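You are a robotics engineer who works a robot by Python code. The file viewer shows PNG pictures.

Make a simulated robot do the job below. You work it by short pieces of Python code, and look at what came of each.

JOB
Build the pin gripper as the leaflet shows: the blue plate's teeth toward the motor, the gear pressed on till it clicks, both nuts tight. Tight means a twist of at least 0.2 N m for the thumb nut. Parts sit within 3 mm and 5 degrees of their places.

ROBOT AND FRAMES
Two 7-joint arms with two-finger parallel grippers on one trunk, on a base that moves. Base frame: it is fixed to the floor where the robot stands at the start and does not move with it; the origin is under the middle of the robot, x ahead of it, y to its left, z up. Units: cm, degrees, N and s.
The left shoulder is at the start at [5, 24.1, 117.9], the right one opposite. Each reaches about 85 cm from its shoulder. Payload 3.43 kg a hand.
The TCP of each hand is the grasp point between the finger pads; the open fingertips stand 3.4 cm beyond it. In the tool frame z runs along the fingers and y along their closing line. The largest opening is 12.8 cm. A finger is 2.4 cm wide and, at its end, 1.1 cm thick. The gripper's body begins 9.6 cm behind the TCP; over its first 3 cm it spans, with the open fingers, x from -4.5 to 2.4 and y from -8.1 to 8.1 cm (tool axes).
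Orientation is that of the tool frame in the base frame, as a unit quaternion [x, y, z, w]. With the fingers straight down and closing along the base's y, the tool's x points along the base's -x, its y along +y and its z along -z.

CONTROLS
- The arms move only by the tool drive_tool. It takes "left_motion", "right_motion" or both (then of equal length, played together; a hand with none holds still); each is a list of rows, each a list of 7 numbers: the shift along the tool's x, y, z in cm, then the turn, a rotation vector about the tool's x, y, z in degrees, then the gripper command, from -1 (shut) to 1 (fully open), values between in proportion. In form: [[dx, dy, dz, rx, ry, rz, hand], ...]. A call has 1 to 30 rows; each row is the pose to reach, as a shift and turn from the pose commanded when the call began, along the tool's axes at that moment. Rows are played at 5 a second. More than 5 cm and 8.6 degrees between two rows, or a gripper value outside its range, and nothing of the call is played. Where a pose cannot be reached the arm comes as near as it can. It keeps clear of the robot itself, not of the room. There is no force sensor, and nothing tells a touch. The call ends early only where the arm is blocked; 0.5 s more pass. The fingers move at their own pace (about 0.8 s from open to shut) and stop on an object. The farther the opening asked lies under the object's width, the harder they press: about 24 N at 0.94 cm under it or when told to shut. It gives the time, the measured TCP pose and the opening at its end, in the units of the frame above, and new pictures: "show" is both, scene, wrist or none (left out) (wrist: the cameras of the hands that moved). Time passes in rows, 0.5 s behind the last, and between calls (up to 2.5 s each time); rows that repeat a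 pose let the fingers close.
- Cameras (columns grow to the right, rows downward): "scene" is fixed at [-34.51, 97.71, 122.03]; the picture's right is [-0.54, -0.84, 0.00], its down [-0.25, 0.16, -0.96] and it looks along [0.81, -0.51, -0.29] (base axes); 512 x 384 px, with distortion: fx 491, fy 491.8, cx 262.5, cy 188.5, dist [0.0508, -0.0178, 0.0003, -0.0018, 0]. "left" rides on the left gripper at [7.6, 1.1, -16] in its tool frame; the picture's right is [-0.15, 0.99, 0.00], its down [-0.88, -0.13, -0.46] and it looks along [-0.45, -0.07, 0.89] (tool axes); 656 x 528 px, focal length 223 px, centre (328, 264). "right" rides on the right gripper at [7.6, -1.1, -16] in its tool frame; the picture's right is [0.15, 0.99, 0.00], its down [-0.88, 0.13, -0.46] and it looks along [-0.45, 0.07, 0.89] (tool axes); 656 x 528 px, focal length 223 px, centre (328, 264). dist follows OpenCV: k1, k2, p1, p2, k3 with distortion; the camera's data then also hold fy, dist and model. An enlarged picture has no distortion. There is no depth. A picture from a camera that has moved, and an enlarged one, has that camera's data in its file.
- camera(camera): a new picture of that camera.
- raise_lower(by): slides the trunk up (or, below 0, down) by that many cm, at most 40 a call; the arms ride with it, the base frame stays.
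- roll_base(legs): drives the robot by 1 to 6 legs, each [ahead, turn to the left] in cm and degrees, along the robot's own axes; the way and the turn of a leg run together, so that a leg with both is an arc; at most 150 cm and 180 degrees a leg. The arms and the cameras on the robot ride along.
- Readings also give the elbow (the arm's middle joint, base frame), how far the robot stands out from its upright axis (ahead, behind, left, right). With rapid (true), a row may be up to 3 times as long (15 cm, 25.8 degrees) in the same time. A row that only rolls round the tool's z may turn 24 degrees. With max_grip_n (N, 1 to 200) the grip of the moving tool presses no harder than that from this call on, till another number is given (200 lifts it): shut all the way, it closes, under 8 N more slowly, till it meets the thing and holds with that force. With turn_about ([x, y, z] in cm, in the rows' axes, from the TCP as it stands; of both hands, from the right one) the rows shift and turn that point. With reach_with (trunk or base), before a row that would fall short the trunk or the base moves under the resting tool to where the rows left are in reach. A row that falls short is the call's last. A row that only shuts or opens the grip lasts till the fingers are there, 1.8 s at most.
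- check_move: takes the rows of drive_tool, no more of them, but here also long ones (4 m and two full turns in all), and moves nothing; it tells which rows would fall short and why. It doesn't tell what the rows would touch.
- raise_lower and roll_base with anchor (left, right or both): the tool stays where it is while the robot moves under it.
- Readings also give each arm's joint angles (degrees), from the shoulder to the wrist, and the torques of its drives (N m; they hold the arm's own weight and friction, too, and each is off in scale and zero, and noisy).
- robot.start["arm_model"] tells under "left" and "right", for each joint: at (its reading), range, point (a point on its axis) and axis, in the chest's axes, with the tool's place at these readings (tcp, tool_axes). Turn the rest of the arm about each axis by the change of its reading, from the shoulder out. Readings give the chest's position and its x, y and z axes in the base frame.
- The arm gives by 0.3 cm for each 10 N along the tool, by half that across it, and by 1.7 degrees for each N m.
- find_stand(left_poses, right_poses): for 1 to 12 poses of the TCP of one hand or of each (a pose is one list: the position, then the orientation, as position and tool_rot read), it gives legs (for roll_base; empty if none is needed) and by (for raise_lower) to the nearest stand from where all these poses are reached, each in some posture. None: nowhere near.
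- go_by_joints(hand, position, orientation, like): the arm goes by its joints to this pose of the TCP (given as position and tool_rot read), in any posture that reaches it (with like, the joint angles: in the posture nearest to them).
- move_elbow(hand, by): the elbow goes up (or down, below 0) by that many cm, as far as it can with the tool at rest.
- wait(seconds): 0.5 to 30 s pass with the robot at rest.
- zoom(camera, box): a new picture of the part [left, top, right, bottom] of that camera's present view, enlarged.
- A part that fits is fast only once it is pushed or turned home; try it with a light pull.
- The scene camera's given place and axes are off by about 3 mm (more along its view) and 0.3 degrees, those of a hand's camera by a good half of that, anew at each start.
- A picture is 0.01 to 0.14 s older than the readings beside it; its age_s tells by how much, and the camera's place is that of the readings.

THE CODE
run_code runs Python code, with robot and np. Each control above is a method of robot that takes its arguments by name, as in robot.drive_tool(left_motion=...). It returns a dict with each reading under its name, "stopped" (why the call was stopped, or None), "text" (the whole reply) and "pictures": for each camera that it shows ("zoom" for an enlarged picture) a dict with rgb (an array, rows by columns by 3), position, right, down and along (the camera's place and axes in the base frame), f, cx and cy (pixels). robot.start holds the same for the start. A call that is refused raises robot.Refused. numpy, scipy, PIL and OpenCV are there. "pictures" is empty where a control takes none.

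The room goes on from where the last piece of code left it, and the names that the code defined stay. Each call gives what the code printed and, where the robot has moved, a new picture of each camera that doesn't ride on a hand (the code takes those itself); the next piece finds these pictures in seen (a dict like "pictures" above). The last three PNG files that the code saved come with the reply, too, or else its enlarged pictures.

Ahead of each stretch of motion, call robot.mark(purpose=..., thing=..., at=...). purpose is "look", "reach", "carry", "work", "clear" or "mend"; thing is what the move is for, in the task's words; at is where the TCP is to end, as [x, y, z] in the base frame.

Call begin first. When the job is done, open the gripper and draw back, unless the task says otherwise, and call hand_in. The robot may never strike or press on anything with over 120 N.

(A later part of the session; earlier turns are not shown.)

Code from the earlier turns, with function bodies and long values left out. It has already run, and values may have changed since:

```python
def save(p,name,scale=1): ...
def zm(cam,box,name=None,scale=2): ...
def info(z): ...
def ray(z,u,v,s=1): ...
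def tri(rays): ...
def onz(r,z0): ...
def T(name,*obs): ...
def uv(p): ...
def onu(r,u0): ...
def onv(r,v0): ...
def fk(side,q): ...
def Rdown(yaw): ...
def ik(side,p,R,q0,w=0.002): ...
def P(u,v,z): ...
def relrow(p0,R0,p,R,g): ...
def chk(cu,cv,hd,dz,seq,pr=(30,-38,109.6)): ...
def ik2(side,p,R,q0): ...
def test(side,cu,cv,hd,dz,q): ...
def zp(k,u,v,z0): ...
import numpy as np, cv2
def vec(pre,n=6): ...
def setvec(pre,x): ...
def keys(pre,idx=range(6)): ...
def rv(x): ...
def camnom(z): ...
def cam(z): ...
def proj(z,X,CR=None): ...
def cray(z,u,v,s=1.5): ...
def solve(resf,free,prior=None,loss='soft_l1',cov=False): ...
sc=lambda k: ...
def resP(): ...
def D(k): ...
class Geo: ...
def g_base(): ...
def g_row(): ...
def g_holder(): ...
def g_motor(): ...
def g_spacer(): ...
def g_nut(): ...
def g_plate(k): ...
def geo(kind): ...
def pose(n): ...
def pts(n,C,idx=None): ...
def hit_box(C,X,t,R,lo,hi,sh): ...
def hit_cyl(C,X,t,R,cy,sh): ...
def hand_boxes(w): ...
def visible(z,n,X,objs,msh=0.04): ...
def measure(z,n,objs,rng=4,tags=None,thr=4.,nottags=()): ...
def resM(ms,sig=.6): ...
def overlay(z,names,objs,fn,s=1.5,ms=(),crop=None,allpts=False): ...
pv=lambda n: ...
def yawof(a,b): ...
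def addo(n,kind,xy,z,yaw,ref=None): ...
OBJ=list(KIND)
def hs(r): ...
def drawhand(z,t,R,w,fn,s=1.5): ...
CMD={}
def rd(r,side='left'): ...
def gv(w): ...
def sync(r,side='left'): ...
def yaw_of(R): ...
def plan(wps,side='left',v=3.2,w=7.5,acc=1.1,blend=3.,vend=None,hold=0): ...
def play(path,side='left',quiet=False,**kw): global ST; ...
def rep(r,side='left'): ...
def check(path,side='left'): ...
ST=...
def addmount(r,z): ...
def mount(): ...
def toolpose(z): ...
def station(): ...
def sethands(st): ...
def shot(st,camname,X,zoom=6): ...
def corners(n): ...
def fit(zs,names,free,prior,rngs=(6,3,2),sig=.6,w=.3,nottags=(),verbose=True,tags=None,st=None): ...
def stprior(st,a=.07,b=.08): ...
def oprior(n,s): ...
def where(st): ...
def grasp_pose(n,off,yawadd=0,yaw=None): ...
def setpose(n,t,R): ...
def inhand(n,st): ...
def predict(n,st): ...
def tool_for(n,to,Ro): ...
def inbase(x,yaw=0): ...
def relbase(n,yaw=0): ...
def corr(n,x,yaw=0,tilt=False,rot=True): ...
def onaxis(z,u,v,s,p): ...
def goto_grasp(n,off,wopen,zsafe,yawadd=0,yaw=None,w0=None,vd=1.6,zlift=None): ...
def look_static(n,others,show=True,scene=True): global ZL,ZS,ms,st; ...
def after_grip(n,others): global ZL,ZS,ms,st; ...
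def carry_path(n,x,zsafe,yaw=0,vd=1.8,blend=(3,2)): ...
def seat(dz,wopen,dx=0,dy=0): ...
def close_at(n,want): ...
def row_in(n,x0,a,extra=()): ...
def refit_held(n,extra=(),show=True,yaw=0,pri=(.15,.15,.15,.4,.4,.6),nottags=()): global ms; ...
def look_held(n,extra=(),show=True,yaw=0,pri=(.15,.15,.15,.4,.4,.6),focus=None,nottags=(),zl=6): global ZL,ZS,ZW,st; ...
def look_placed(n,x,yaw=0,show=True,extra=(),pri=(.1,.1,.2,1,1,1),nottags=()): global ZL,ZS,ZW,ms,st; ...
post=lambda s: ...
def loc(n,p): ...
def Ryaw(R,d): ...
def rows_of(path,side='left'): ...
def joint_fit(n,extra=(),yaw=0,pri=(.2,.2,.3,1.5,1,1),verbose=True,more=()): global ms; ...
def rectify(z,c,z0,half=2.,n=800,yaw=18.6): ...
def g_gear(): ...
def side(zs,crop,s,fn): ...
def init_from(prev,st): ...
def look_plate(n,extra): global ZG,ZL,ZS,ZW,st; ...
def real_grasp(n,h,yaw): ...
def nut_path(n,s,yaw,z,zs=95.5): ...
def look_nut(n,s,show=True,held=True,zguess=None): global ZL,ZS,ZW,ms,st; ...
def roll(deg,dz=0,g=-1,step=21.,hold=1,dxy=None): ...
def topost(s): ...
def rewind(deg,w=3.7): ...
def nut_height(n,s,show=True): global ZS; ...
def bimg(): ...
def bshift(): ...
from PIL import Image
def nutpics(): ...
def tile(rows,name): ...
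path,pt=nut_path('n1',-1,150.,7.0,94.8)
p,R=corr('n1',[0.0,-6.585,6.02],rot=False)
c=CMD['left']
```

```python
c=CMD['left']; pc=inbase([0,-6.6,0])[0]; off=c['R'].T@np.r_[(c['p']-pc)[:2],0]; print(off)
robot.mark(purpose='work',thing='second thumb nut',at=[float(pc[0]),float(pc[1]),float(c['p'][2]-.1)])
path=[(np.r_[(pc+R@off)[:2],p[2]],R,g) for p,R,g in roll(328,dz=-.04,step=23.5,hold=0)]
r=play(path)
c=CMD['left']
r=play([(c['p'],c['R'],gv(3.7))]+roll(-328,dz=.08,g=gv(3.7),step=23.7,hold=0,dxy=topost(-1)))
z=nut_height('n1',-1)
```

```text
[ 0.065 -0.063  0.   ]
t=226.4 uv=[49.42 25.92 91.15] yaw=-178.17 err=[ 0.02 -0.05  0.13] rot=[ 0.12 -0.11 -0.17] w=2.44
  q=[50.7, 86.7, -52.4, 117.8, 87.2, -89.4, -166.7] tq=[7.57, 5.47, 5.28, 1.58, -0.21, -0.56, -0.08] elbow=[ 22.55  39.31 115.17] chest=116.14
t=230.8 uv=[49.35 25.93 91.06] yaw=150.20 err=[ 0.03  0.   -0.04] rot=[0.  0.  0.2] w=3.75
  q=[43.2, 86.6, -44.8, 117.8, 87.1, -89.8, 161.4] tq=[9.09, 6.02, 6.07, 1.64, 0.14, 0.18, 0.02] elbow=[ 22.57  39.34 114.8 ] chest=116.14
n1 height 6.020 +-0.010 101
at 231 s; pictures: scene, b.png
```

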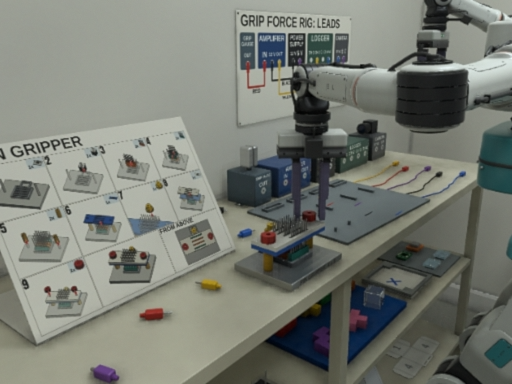

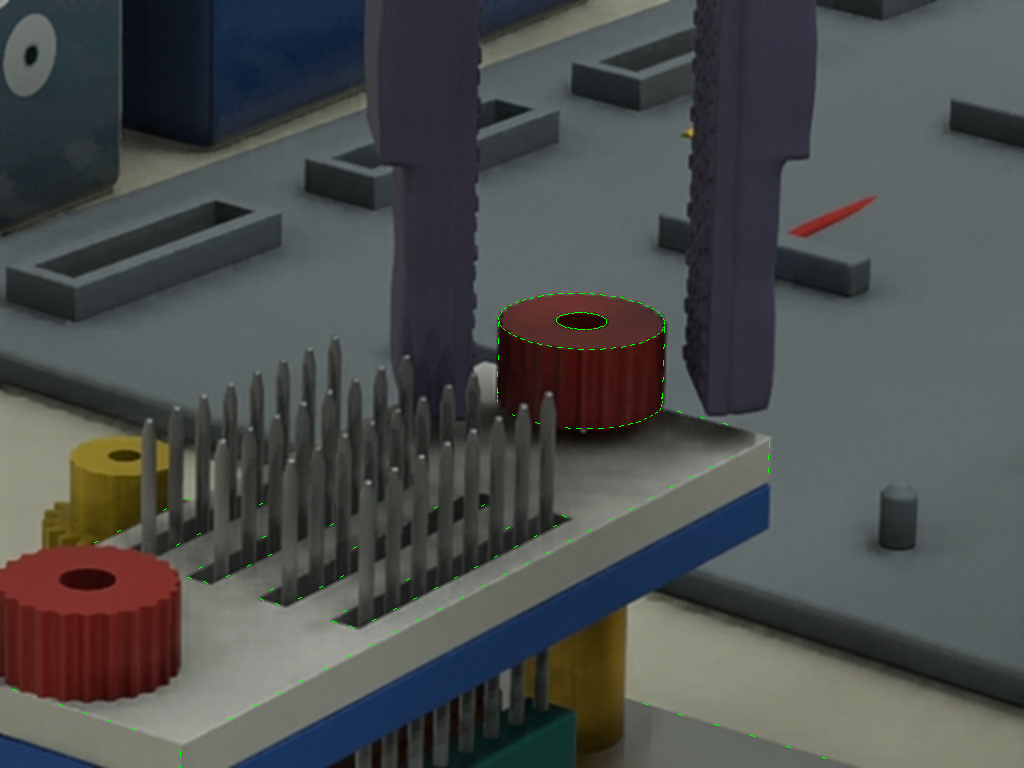

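```python
for i in range(2):
    c=CMD['left']
    r=play([(c['p'],c['R'],-1.)]+roll(328,dz=-.1,step=23.5,hold=0))
    if r['stopped'] or ST['left_joint torques'][6]<-.25: print('STOP'); break
    c=CMD['left']
    r=play([(c['p'],c['R'],gv(3.7))]+roll(-328,dz=.05,g=gv(3.7),step=23.7,hold=0))
    z1=nut_height('n1',-1)
    if abs(z-z1-.114)>.03: print('odd'); break
    z=z1
print(bshift())
```

```text
t=235.7 uv=[49.32 25.95 90.8 ] yaw=-178.05 err=[ 0.01  0.02 -0.2 ] rot=[ 0.   -0.11 -0.05] w=2.61
  q=[38.7, 86.4, -40.3, 117.9, 86.8, -89.8, -166.8] tq=[10.77, 6.36, 6.94, 1.53, 0.04, -0.01, 0.01] elbow=[ 22.43  39.45 114.75] chest=116.14
t=240.5 uv=[49.3  25.97 91.16] yaw=149.87 err=[-0.02  0.04  0.11] rot=[ 0.03  0.11 -0.13] w=3.67
  q=[36.7, 86.1, -38.4, 118.0, 86.5, -90.1, 161.2] tq=[9.43, 6.78, 5.99, 1.72, 0.11, 0.11, -0.07] elbow=[ 22.41  39.2  114.74] chest=116.46
n1 height 5.906 +-0.010 96
t=245.0 uv=[49.31 26.01 90.85] yaw=-178.17 err=[-0.    0.08 -0.1 ] rot=[-0.11 -0.12 -0.17] w=2.63
  q=[33.9, 86.0, -35.7, 117.9, 86.3, -89.9, -166.9] tq=[8.26, 6.11, 5.25, 2.17, 0.59, -0.33, -0.12] elbow=[ 22.48  38.93 114.55] chest=116.46
t=249.2 uv=[49.29 25.98 90.86] yaw=150.20 err=[-0.03  0.04 -0.14] rot=[-0.05  0.25  0.2 ] w=3.7
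  q=[29.8, 85.1, -31.1, 117.8, 85.7, -91.1, 161.4] tq=[8.92, 6.9, 5.99, 1.63, 0.05, 0.2, -0.03] elbow=[ 22.36  39.28 114.37] chest=116.46
n1 height 5.791 +-0.010 96
[[ 0.03 -0.01]
 [ 0.02  0.02]]
at 249 s; pictures: scene, b.png
```

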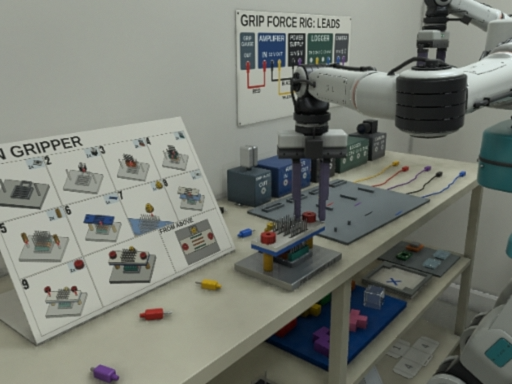

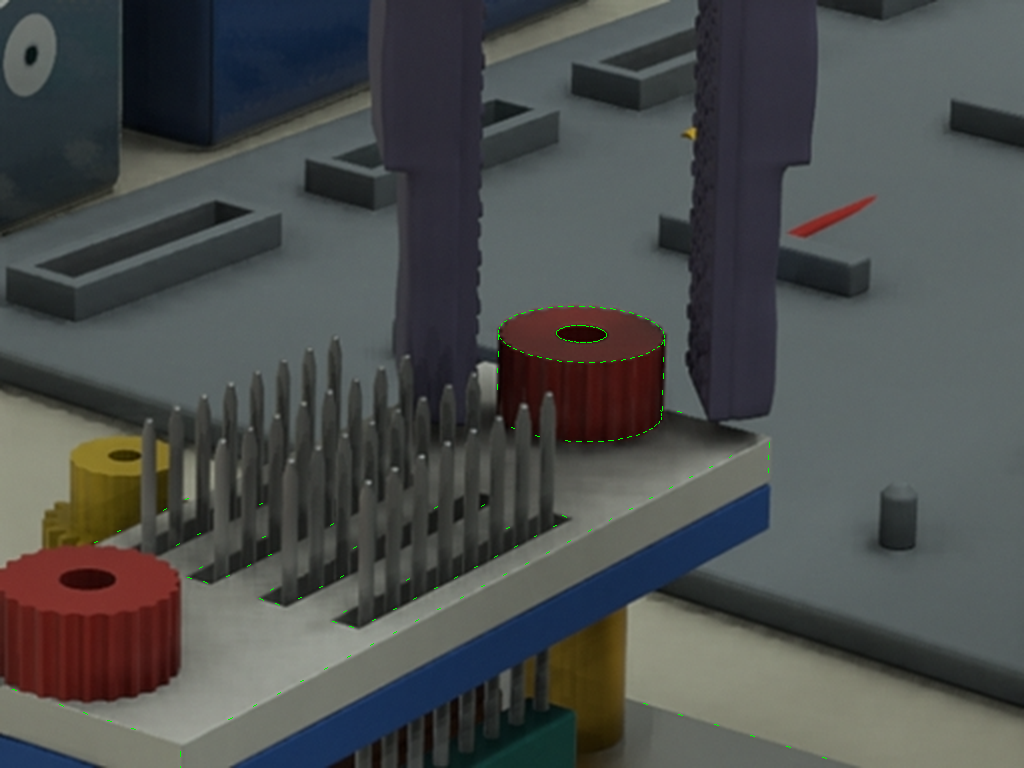

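```python
c=CMD['left']
r=play([(c['p'],c['R'],-1.)]+roll(328,dz=-.1,step=23.5,hold=0))
if not r['stopped'] and ST['left_joint torques'][6]>-.25:
    c=CMD['left']
    r=play([(c['p'],c['R'],gv(3.7))]+roll(-245,dz=.15,g=gv(3.7),step=23.7,hold=0))
z=nut_height('n1',-1); print(bshift())
```

```text
t=253.6 uv=[49.34 25.94 90.8 ] yaw=-177.94 err=[ 0.02  0.01 -0.1 ] rot=[-0.23 -0.12  0.06] w=2.47
  q=[29.0, 85.3, -30.6, 117.7, 85.9, -90.5, -167.0] tq=[11.81, 6.27, 6.82, 1.91, 0.34, 0.79, -0.05] elbow=[ 22.41  39.02 114.15] chest=116.46
t=257.2 uv=[49.28 26.02 91.05] yaw=67.00 err=[-0.03  0.09 -0.  ] rot=[ 0.16 -0.03 -0.  ] w=3.65
  q=[31.3, 85.6, -32.6, 118.1, 85.9, -90.7, 78.4] tq=[9.36, 6.45, 6.15, 1.6, 0.11, 0.02, -0.04] elbow=[ 22.36  38.94 114.35] chest=116.48
n1 height 5.682 +-0.024 20
[[ 0.04 -0.01]
 [ 0.03  0.01]]
at 257 s; pictures: scene, b.png
```

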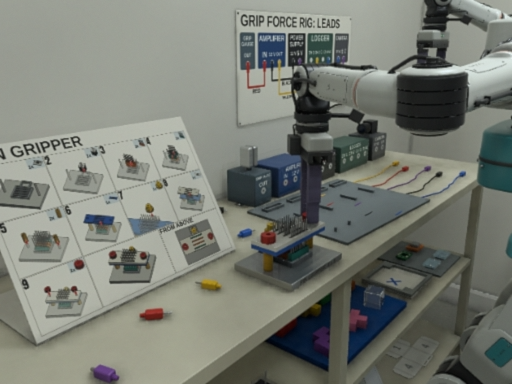

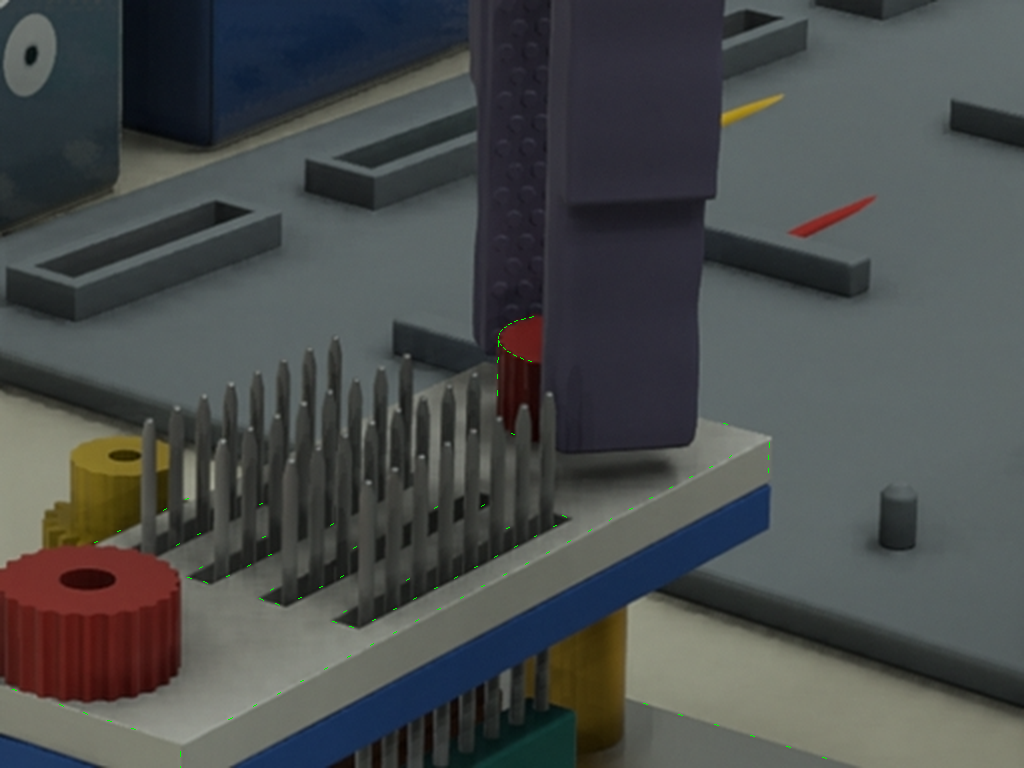

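```python
c=CMD['left']
r=play([(c['p'],c['R'],-1.)]+roll(120,dz=-.14,step=23.5,hold=0)); tot=120; print(tot,bshift().ravel())
for i in range(6):
    tq=ST['left_joint torques'][6]
    if tq<-.38 or abs(bshift()).max()>.5 or r['stopped']: break
    d=22 if tq>-.28 else 14
    r=play(roll(d,hold=0)); tot+=d; print(tot,bshift().ravel())
z=nut_height('n1',-1)
```

```text
t=259.8 uv=[49.26 26.06 91.  ] yaw=-52.82 err=[-0.06  0.13  0.09] rot=[ 0.21 -0.1   0.18] w=2.61
  q=[30.8, 85.7, -32.2, 118.1, 86.0, -90.4, -41.6] tq=[8.86, 5.55, 5.55, 2.37, 0.59, 0.47, -0.17] elbow=[ 22.36  38.94 114.35] chest=116.48
120 [ 0.04 -0.01  0.03  0.02]
t=260.8 uv=[49.22 25.78 91.03] yaw=-75.21 err=[-0.09 -0.15  0.12] rot=[ 0.25 -0.05 -0.21] w=2.5
  q=[30.7, 85.7, -32.2, 118.2, 85.9, -90.3, -63.7] tq=[8.02, 6.33, 5.26, 1.43, 0.18, 0.02, 0.05] elbow=[ 22.36  38.94 114.35] chest=116.48
142 [ 0.04 -0.01  0.02  0.01]
t=261.8 uv=[49.19 25.77 91.02] yaw=-96.32 err=[-0.13 -0.16  0.11] rot=[ 0.08 -0.09  0.68] w=2.47
  q=[30.6, 85.6, -32.1, 118.1, 85.9, -90.5, -85.0] tq=[8.96, 6.41, 5.66, 1.31, -0.23, 0.14, -0.55] elbow=[ 22.36  38.94 114.35] chest=116.48
164 [ 0.04 -0.01  0.03  0.02]
n1 height 5.636 +-0.023 23
at 262 s; pictures: scene, b.png
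```

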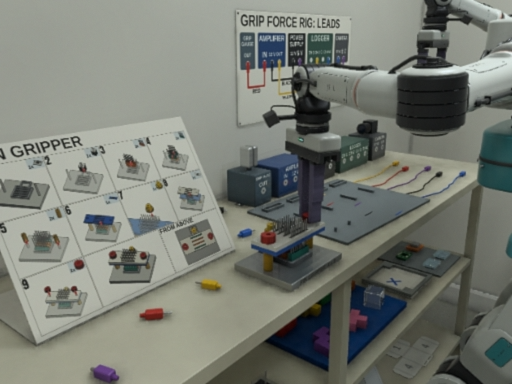

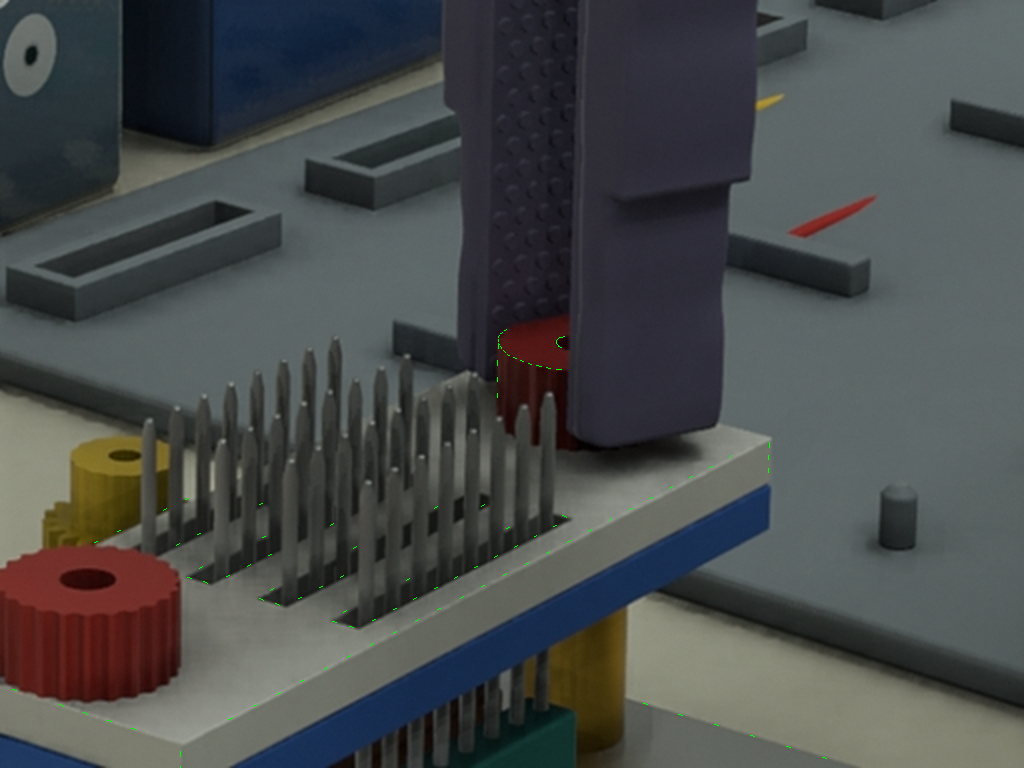

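```python
c=CMD['left']; y0=yaw_of(c['R']); pe=P(38,30,106); g0=gv(3.8)
wps=[(c['p']+[0,0,3.],c['R'],g0),(c['p']+[0,0,6.],c['R'],gv(5)),(pe,Rdown(y0+40),1.)]
path=[(c['p'],c['R'],g0)]+[(p,R,max(gg,g0)) for p,R,gg in plan(wps,v=[2.6,3.2,3.4],w=8.4,acc=.9,blend=[1,2.5],hold=1)]
for p,R,gg in path: print(uv(p).round(2),round(yaw_of(R),1),round(gg,2))
check(path)
robot.mark(purpose='clear',thing='pin gripper',at=[float(x) for x in pe])
r=play(path)
st=station()
ZS=shot(st,'scene',np.r_[corners('base'),corners('white')]); ZL=shot(st,'left',np.r_[corners('base'),corners('white')])
Image.fromarray(np.clip(robot.zoom(camera='scene',box=[228,198,348,294])['pictures']['zoom']['rgb']*1.5,0,255).astype(np.uint8)).resize((1024,768),Image.LANCZOS).save('a.png')
overlay(ZL,[],OBJ,'b.png')
Image.fromarray(np.clip(robot.zoom(camera='scene',box=[20,215,228,335])['pictures']['zoom']['rgb']*1.3,0,255).astype(np.uint8)).resize((1024,768),Image.LANCZOS).save('c.png')
```

```text
[49.32 25.93 90.91] -97.0 -0.41
[49.32 25.93 91.31] -97.0 -0.41
[49.32 25.93 92.5 ] -97.0 -0.41
[49.32 25.93 94.49] -97.0 -0.37
[48.76 26.13 97.05] -96.4 -0.2
[46.92 26.79 98.84] -88.5 0.04
[ 44.68  27.6  100.63] -80.6 0.28
[ 42.45  28.4  102.43] -72.7 0.52
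[ 40.5   29.1  103.99] -65.8 0.73
[ 39.11  29.6  105.11] -60.9 0.88
[ 38.28  29.9  105.78] -58.0 0.97
[ 38.  30. 106.] -57.0 1.0
[ 38.  30. 106.] -57.0 1.0
13 rows; every row is in reach
t=265.0 uv=[ 37.92  29.9  106.16] yaw=-56.82 err=[-0.08 -0.1   0.16] rot=[-0.16 -0.3   0.18] w=12.69
  q=[52.2, 120.6, -38.0, 125.8, 115.4, -93.1, -61.5] tq=[1.7, 4.54, 5.08, -0.35, 0.11, 0.13, 0.02] elbow=[  8.33  35.53 127.16] chest=116.91
at 265 s; pictures: scene, a.png, b.png, c.png
```

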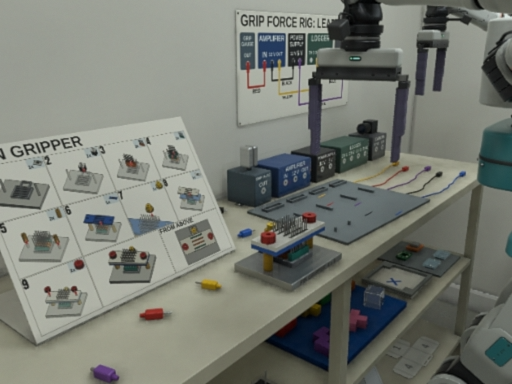

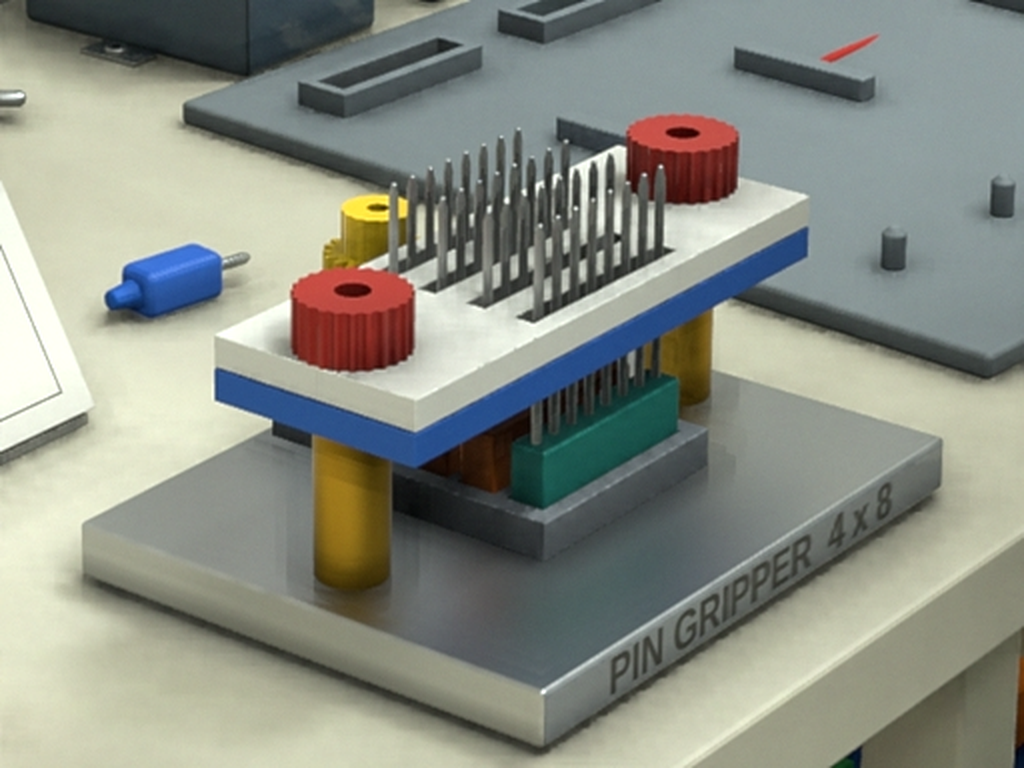

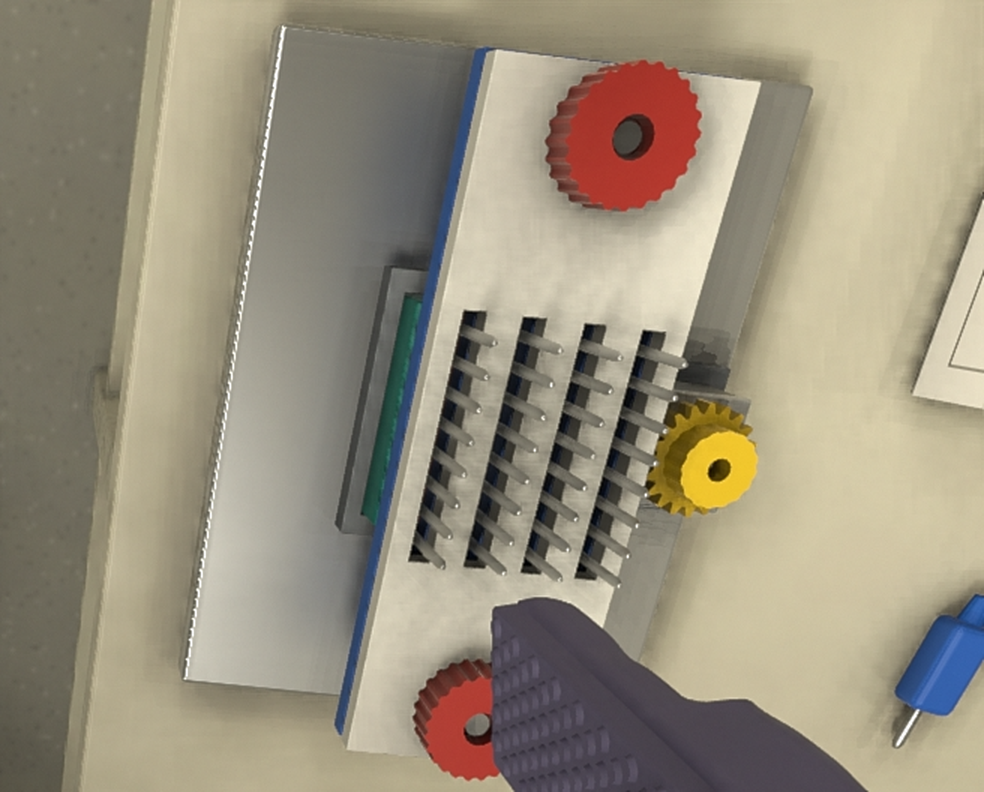

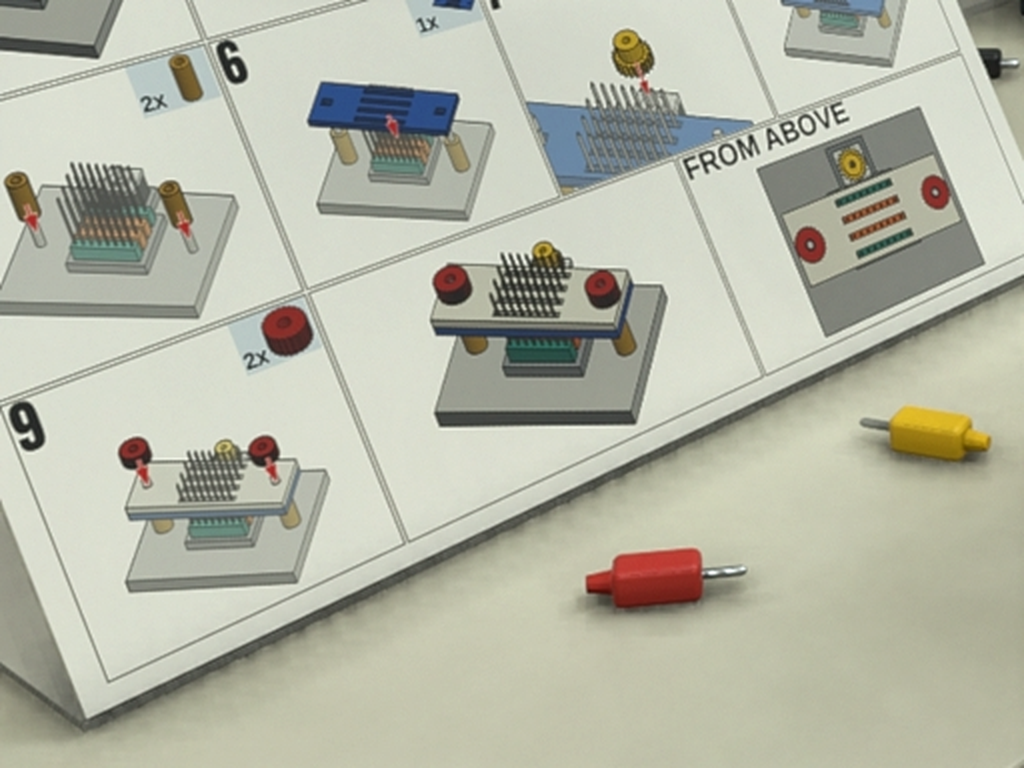

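```python
z2=nut_height('n2',1,show=False); z1=nut_height('n1',-1,show=False)
ZA=shot(st,'scene',corners('white')); 
for n in ['white','blue','gear']:
    try:
        ms,sd=fit([ZA],[n],keys('o_'+n,[0,1,2,5]),oprior(n,(.1,.1,.15,.01,.01,.5)),rngs=(5,3,2),verbose=False)
    except Exception as e: print(n,e)
t,R=pose('base')
for n in ['motor','r1','r2','r3','r4','sp1','sp2','blue','gear','white','n1','n2']:
    to,Ro=pose(n); print(n,np.round(R.T@(to-t),2),'tilt',np.round(np.degrees(np.arccos(np.clip(abs((R.T@Ro)[2,2]),0,1))),2))
overlay(ZA,['base','motor','r1','r2','r3','r4','sp1','sp2','blue','gear','white','n1','n2'],OBJ,'a.png',2)
print(bshift())
```

```text
n2 height 5.626 +-0.010 82
n1 height 5.630 +-0.011 81
motor [4.47 0.01 0.15] tilt 0.25
r1 [ 0.68 -0.05  0.06] tilt 0.24
r2 [ 2.09 -0.04  0.08] tilt 0.04
r3 [-0.67 -0.04  0.07] tilt 0.08
r4 [-2.13 -0.02  0.08] tilt 0.17
sp1 [0.03 6.58 0.03] tilt 0.17
sp2 [-0.03 -6.58  0.08] tilt 0.21
blue [-0.05  0.08  4.06] tilt 0.23
gear [4.44 0.01 4.05] tilt 0.0
white [ 0.03 -0.04  4.83] tilt 0.23
n1 [-0.   -6.6   5.63] tilt 0.0
n2 [-0.    6.6   5.63] tilt 0.0
[[ 0.04 -0.04]
 [ 0.01 -0.05]]
at 265 s; pictures: a.png
```

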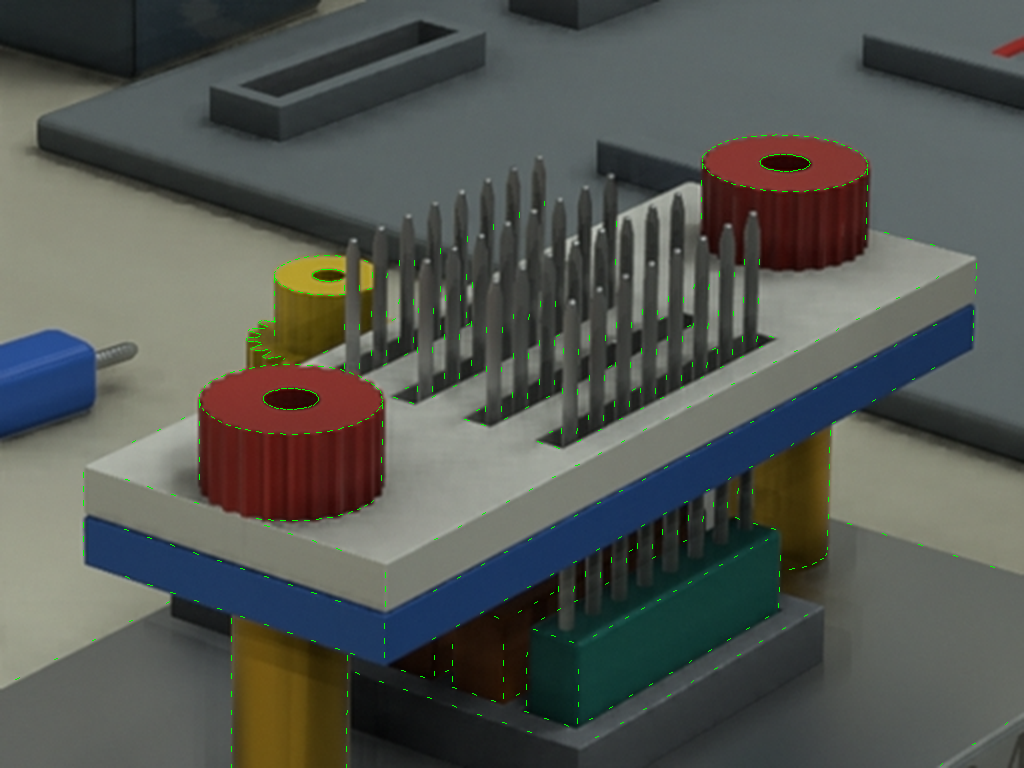

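Request:
hand_in()

```text
Handed in.
```

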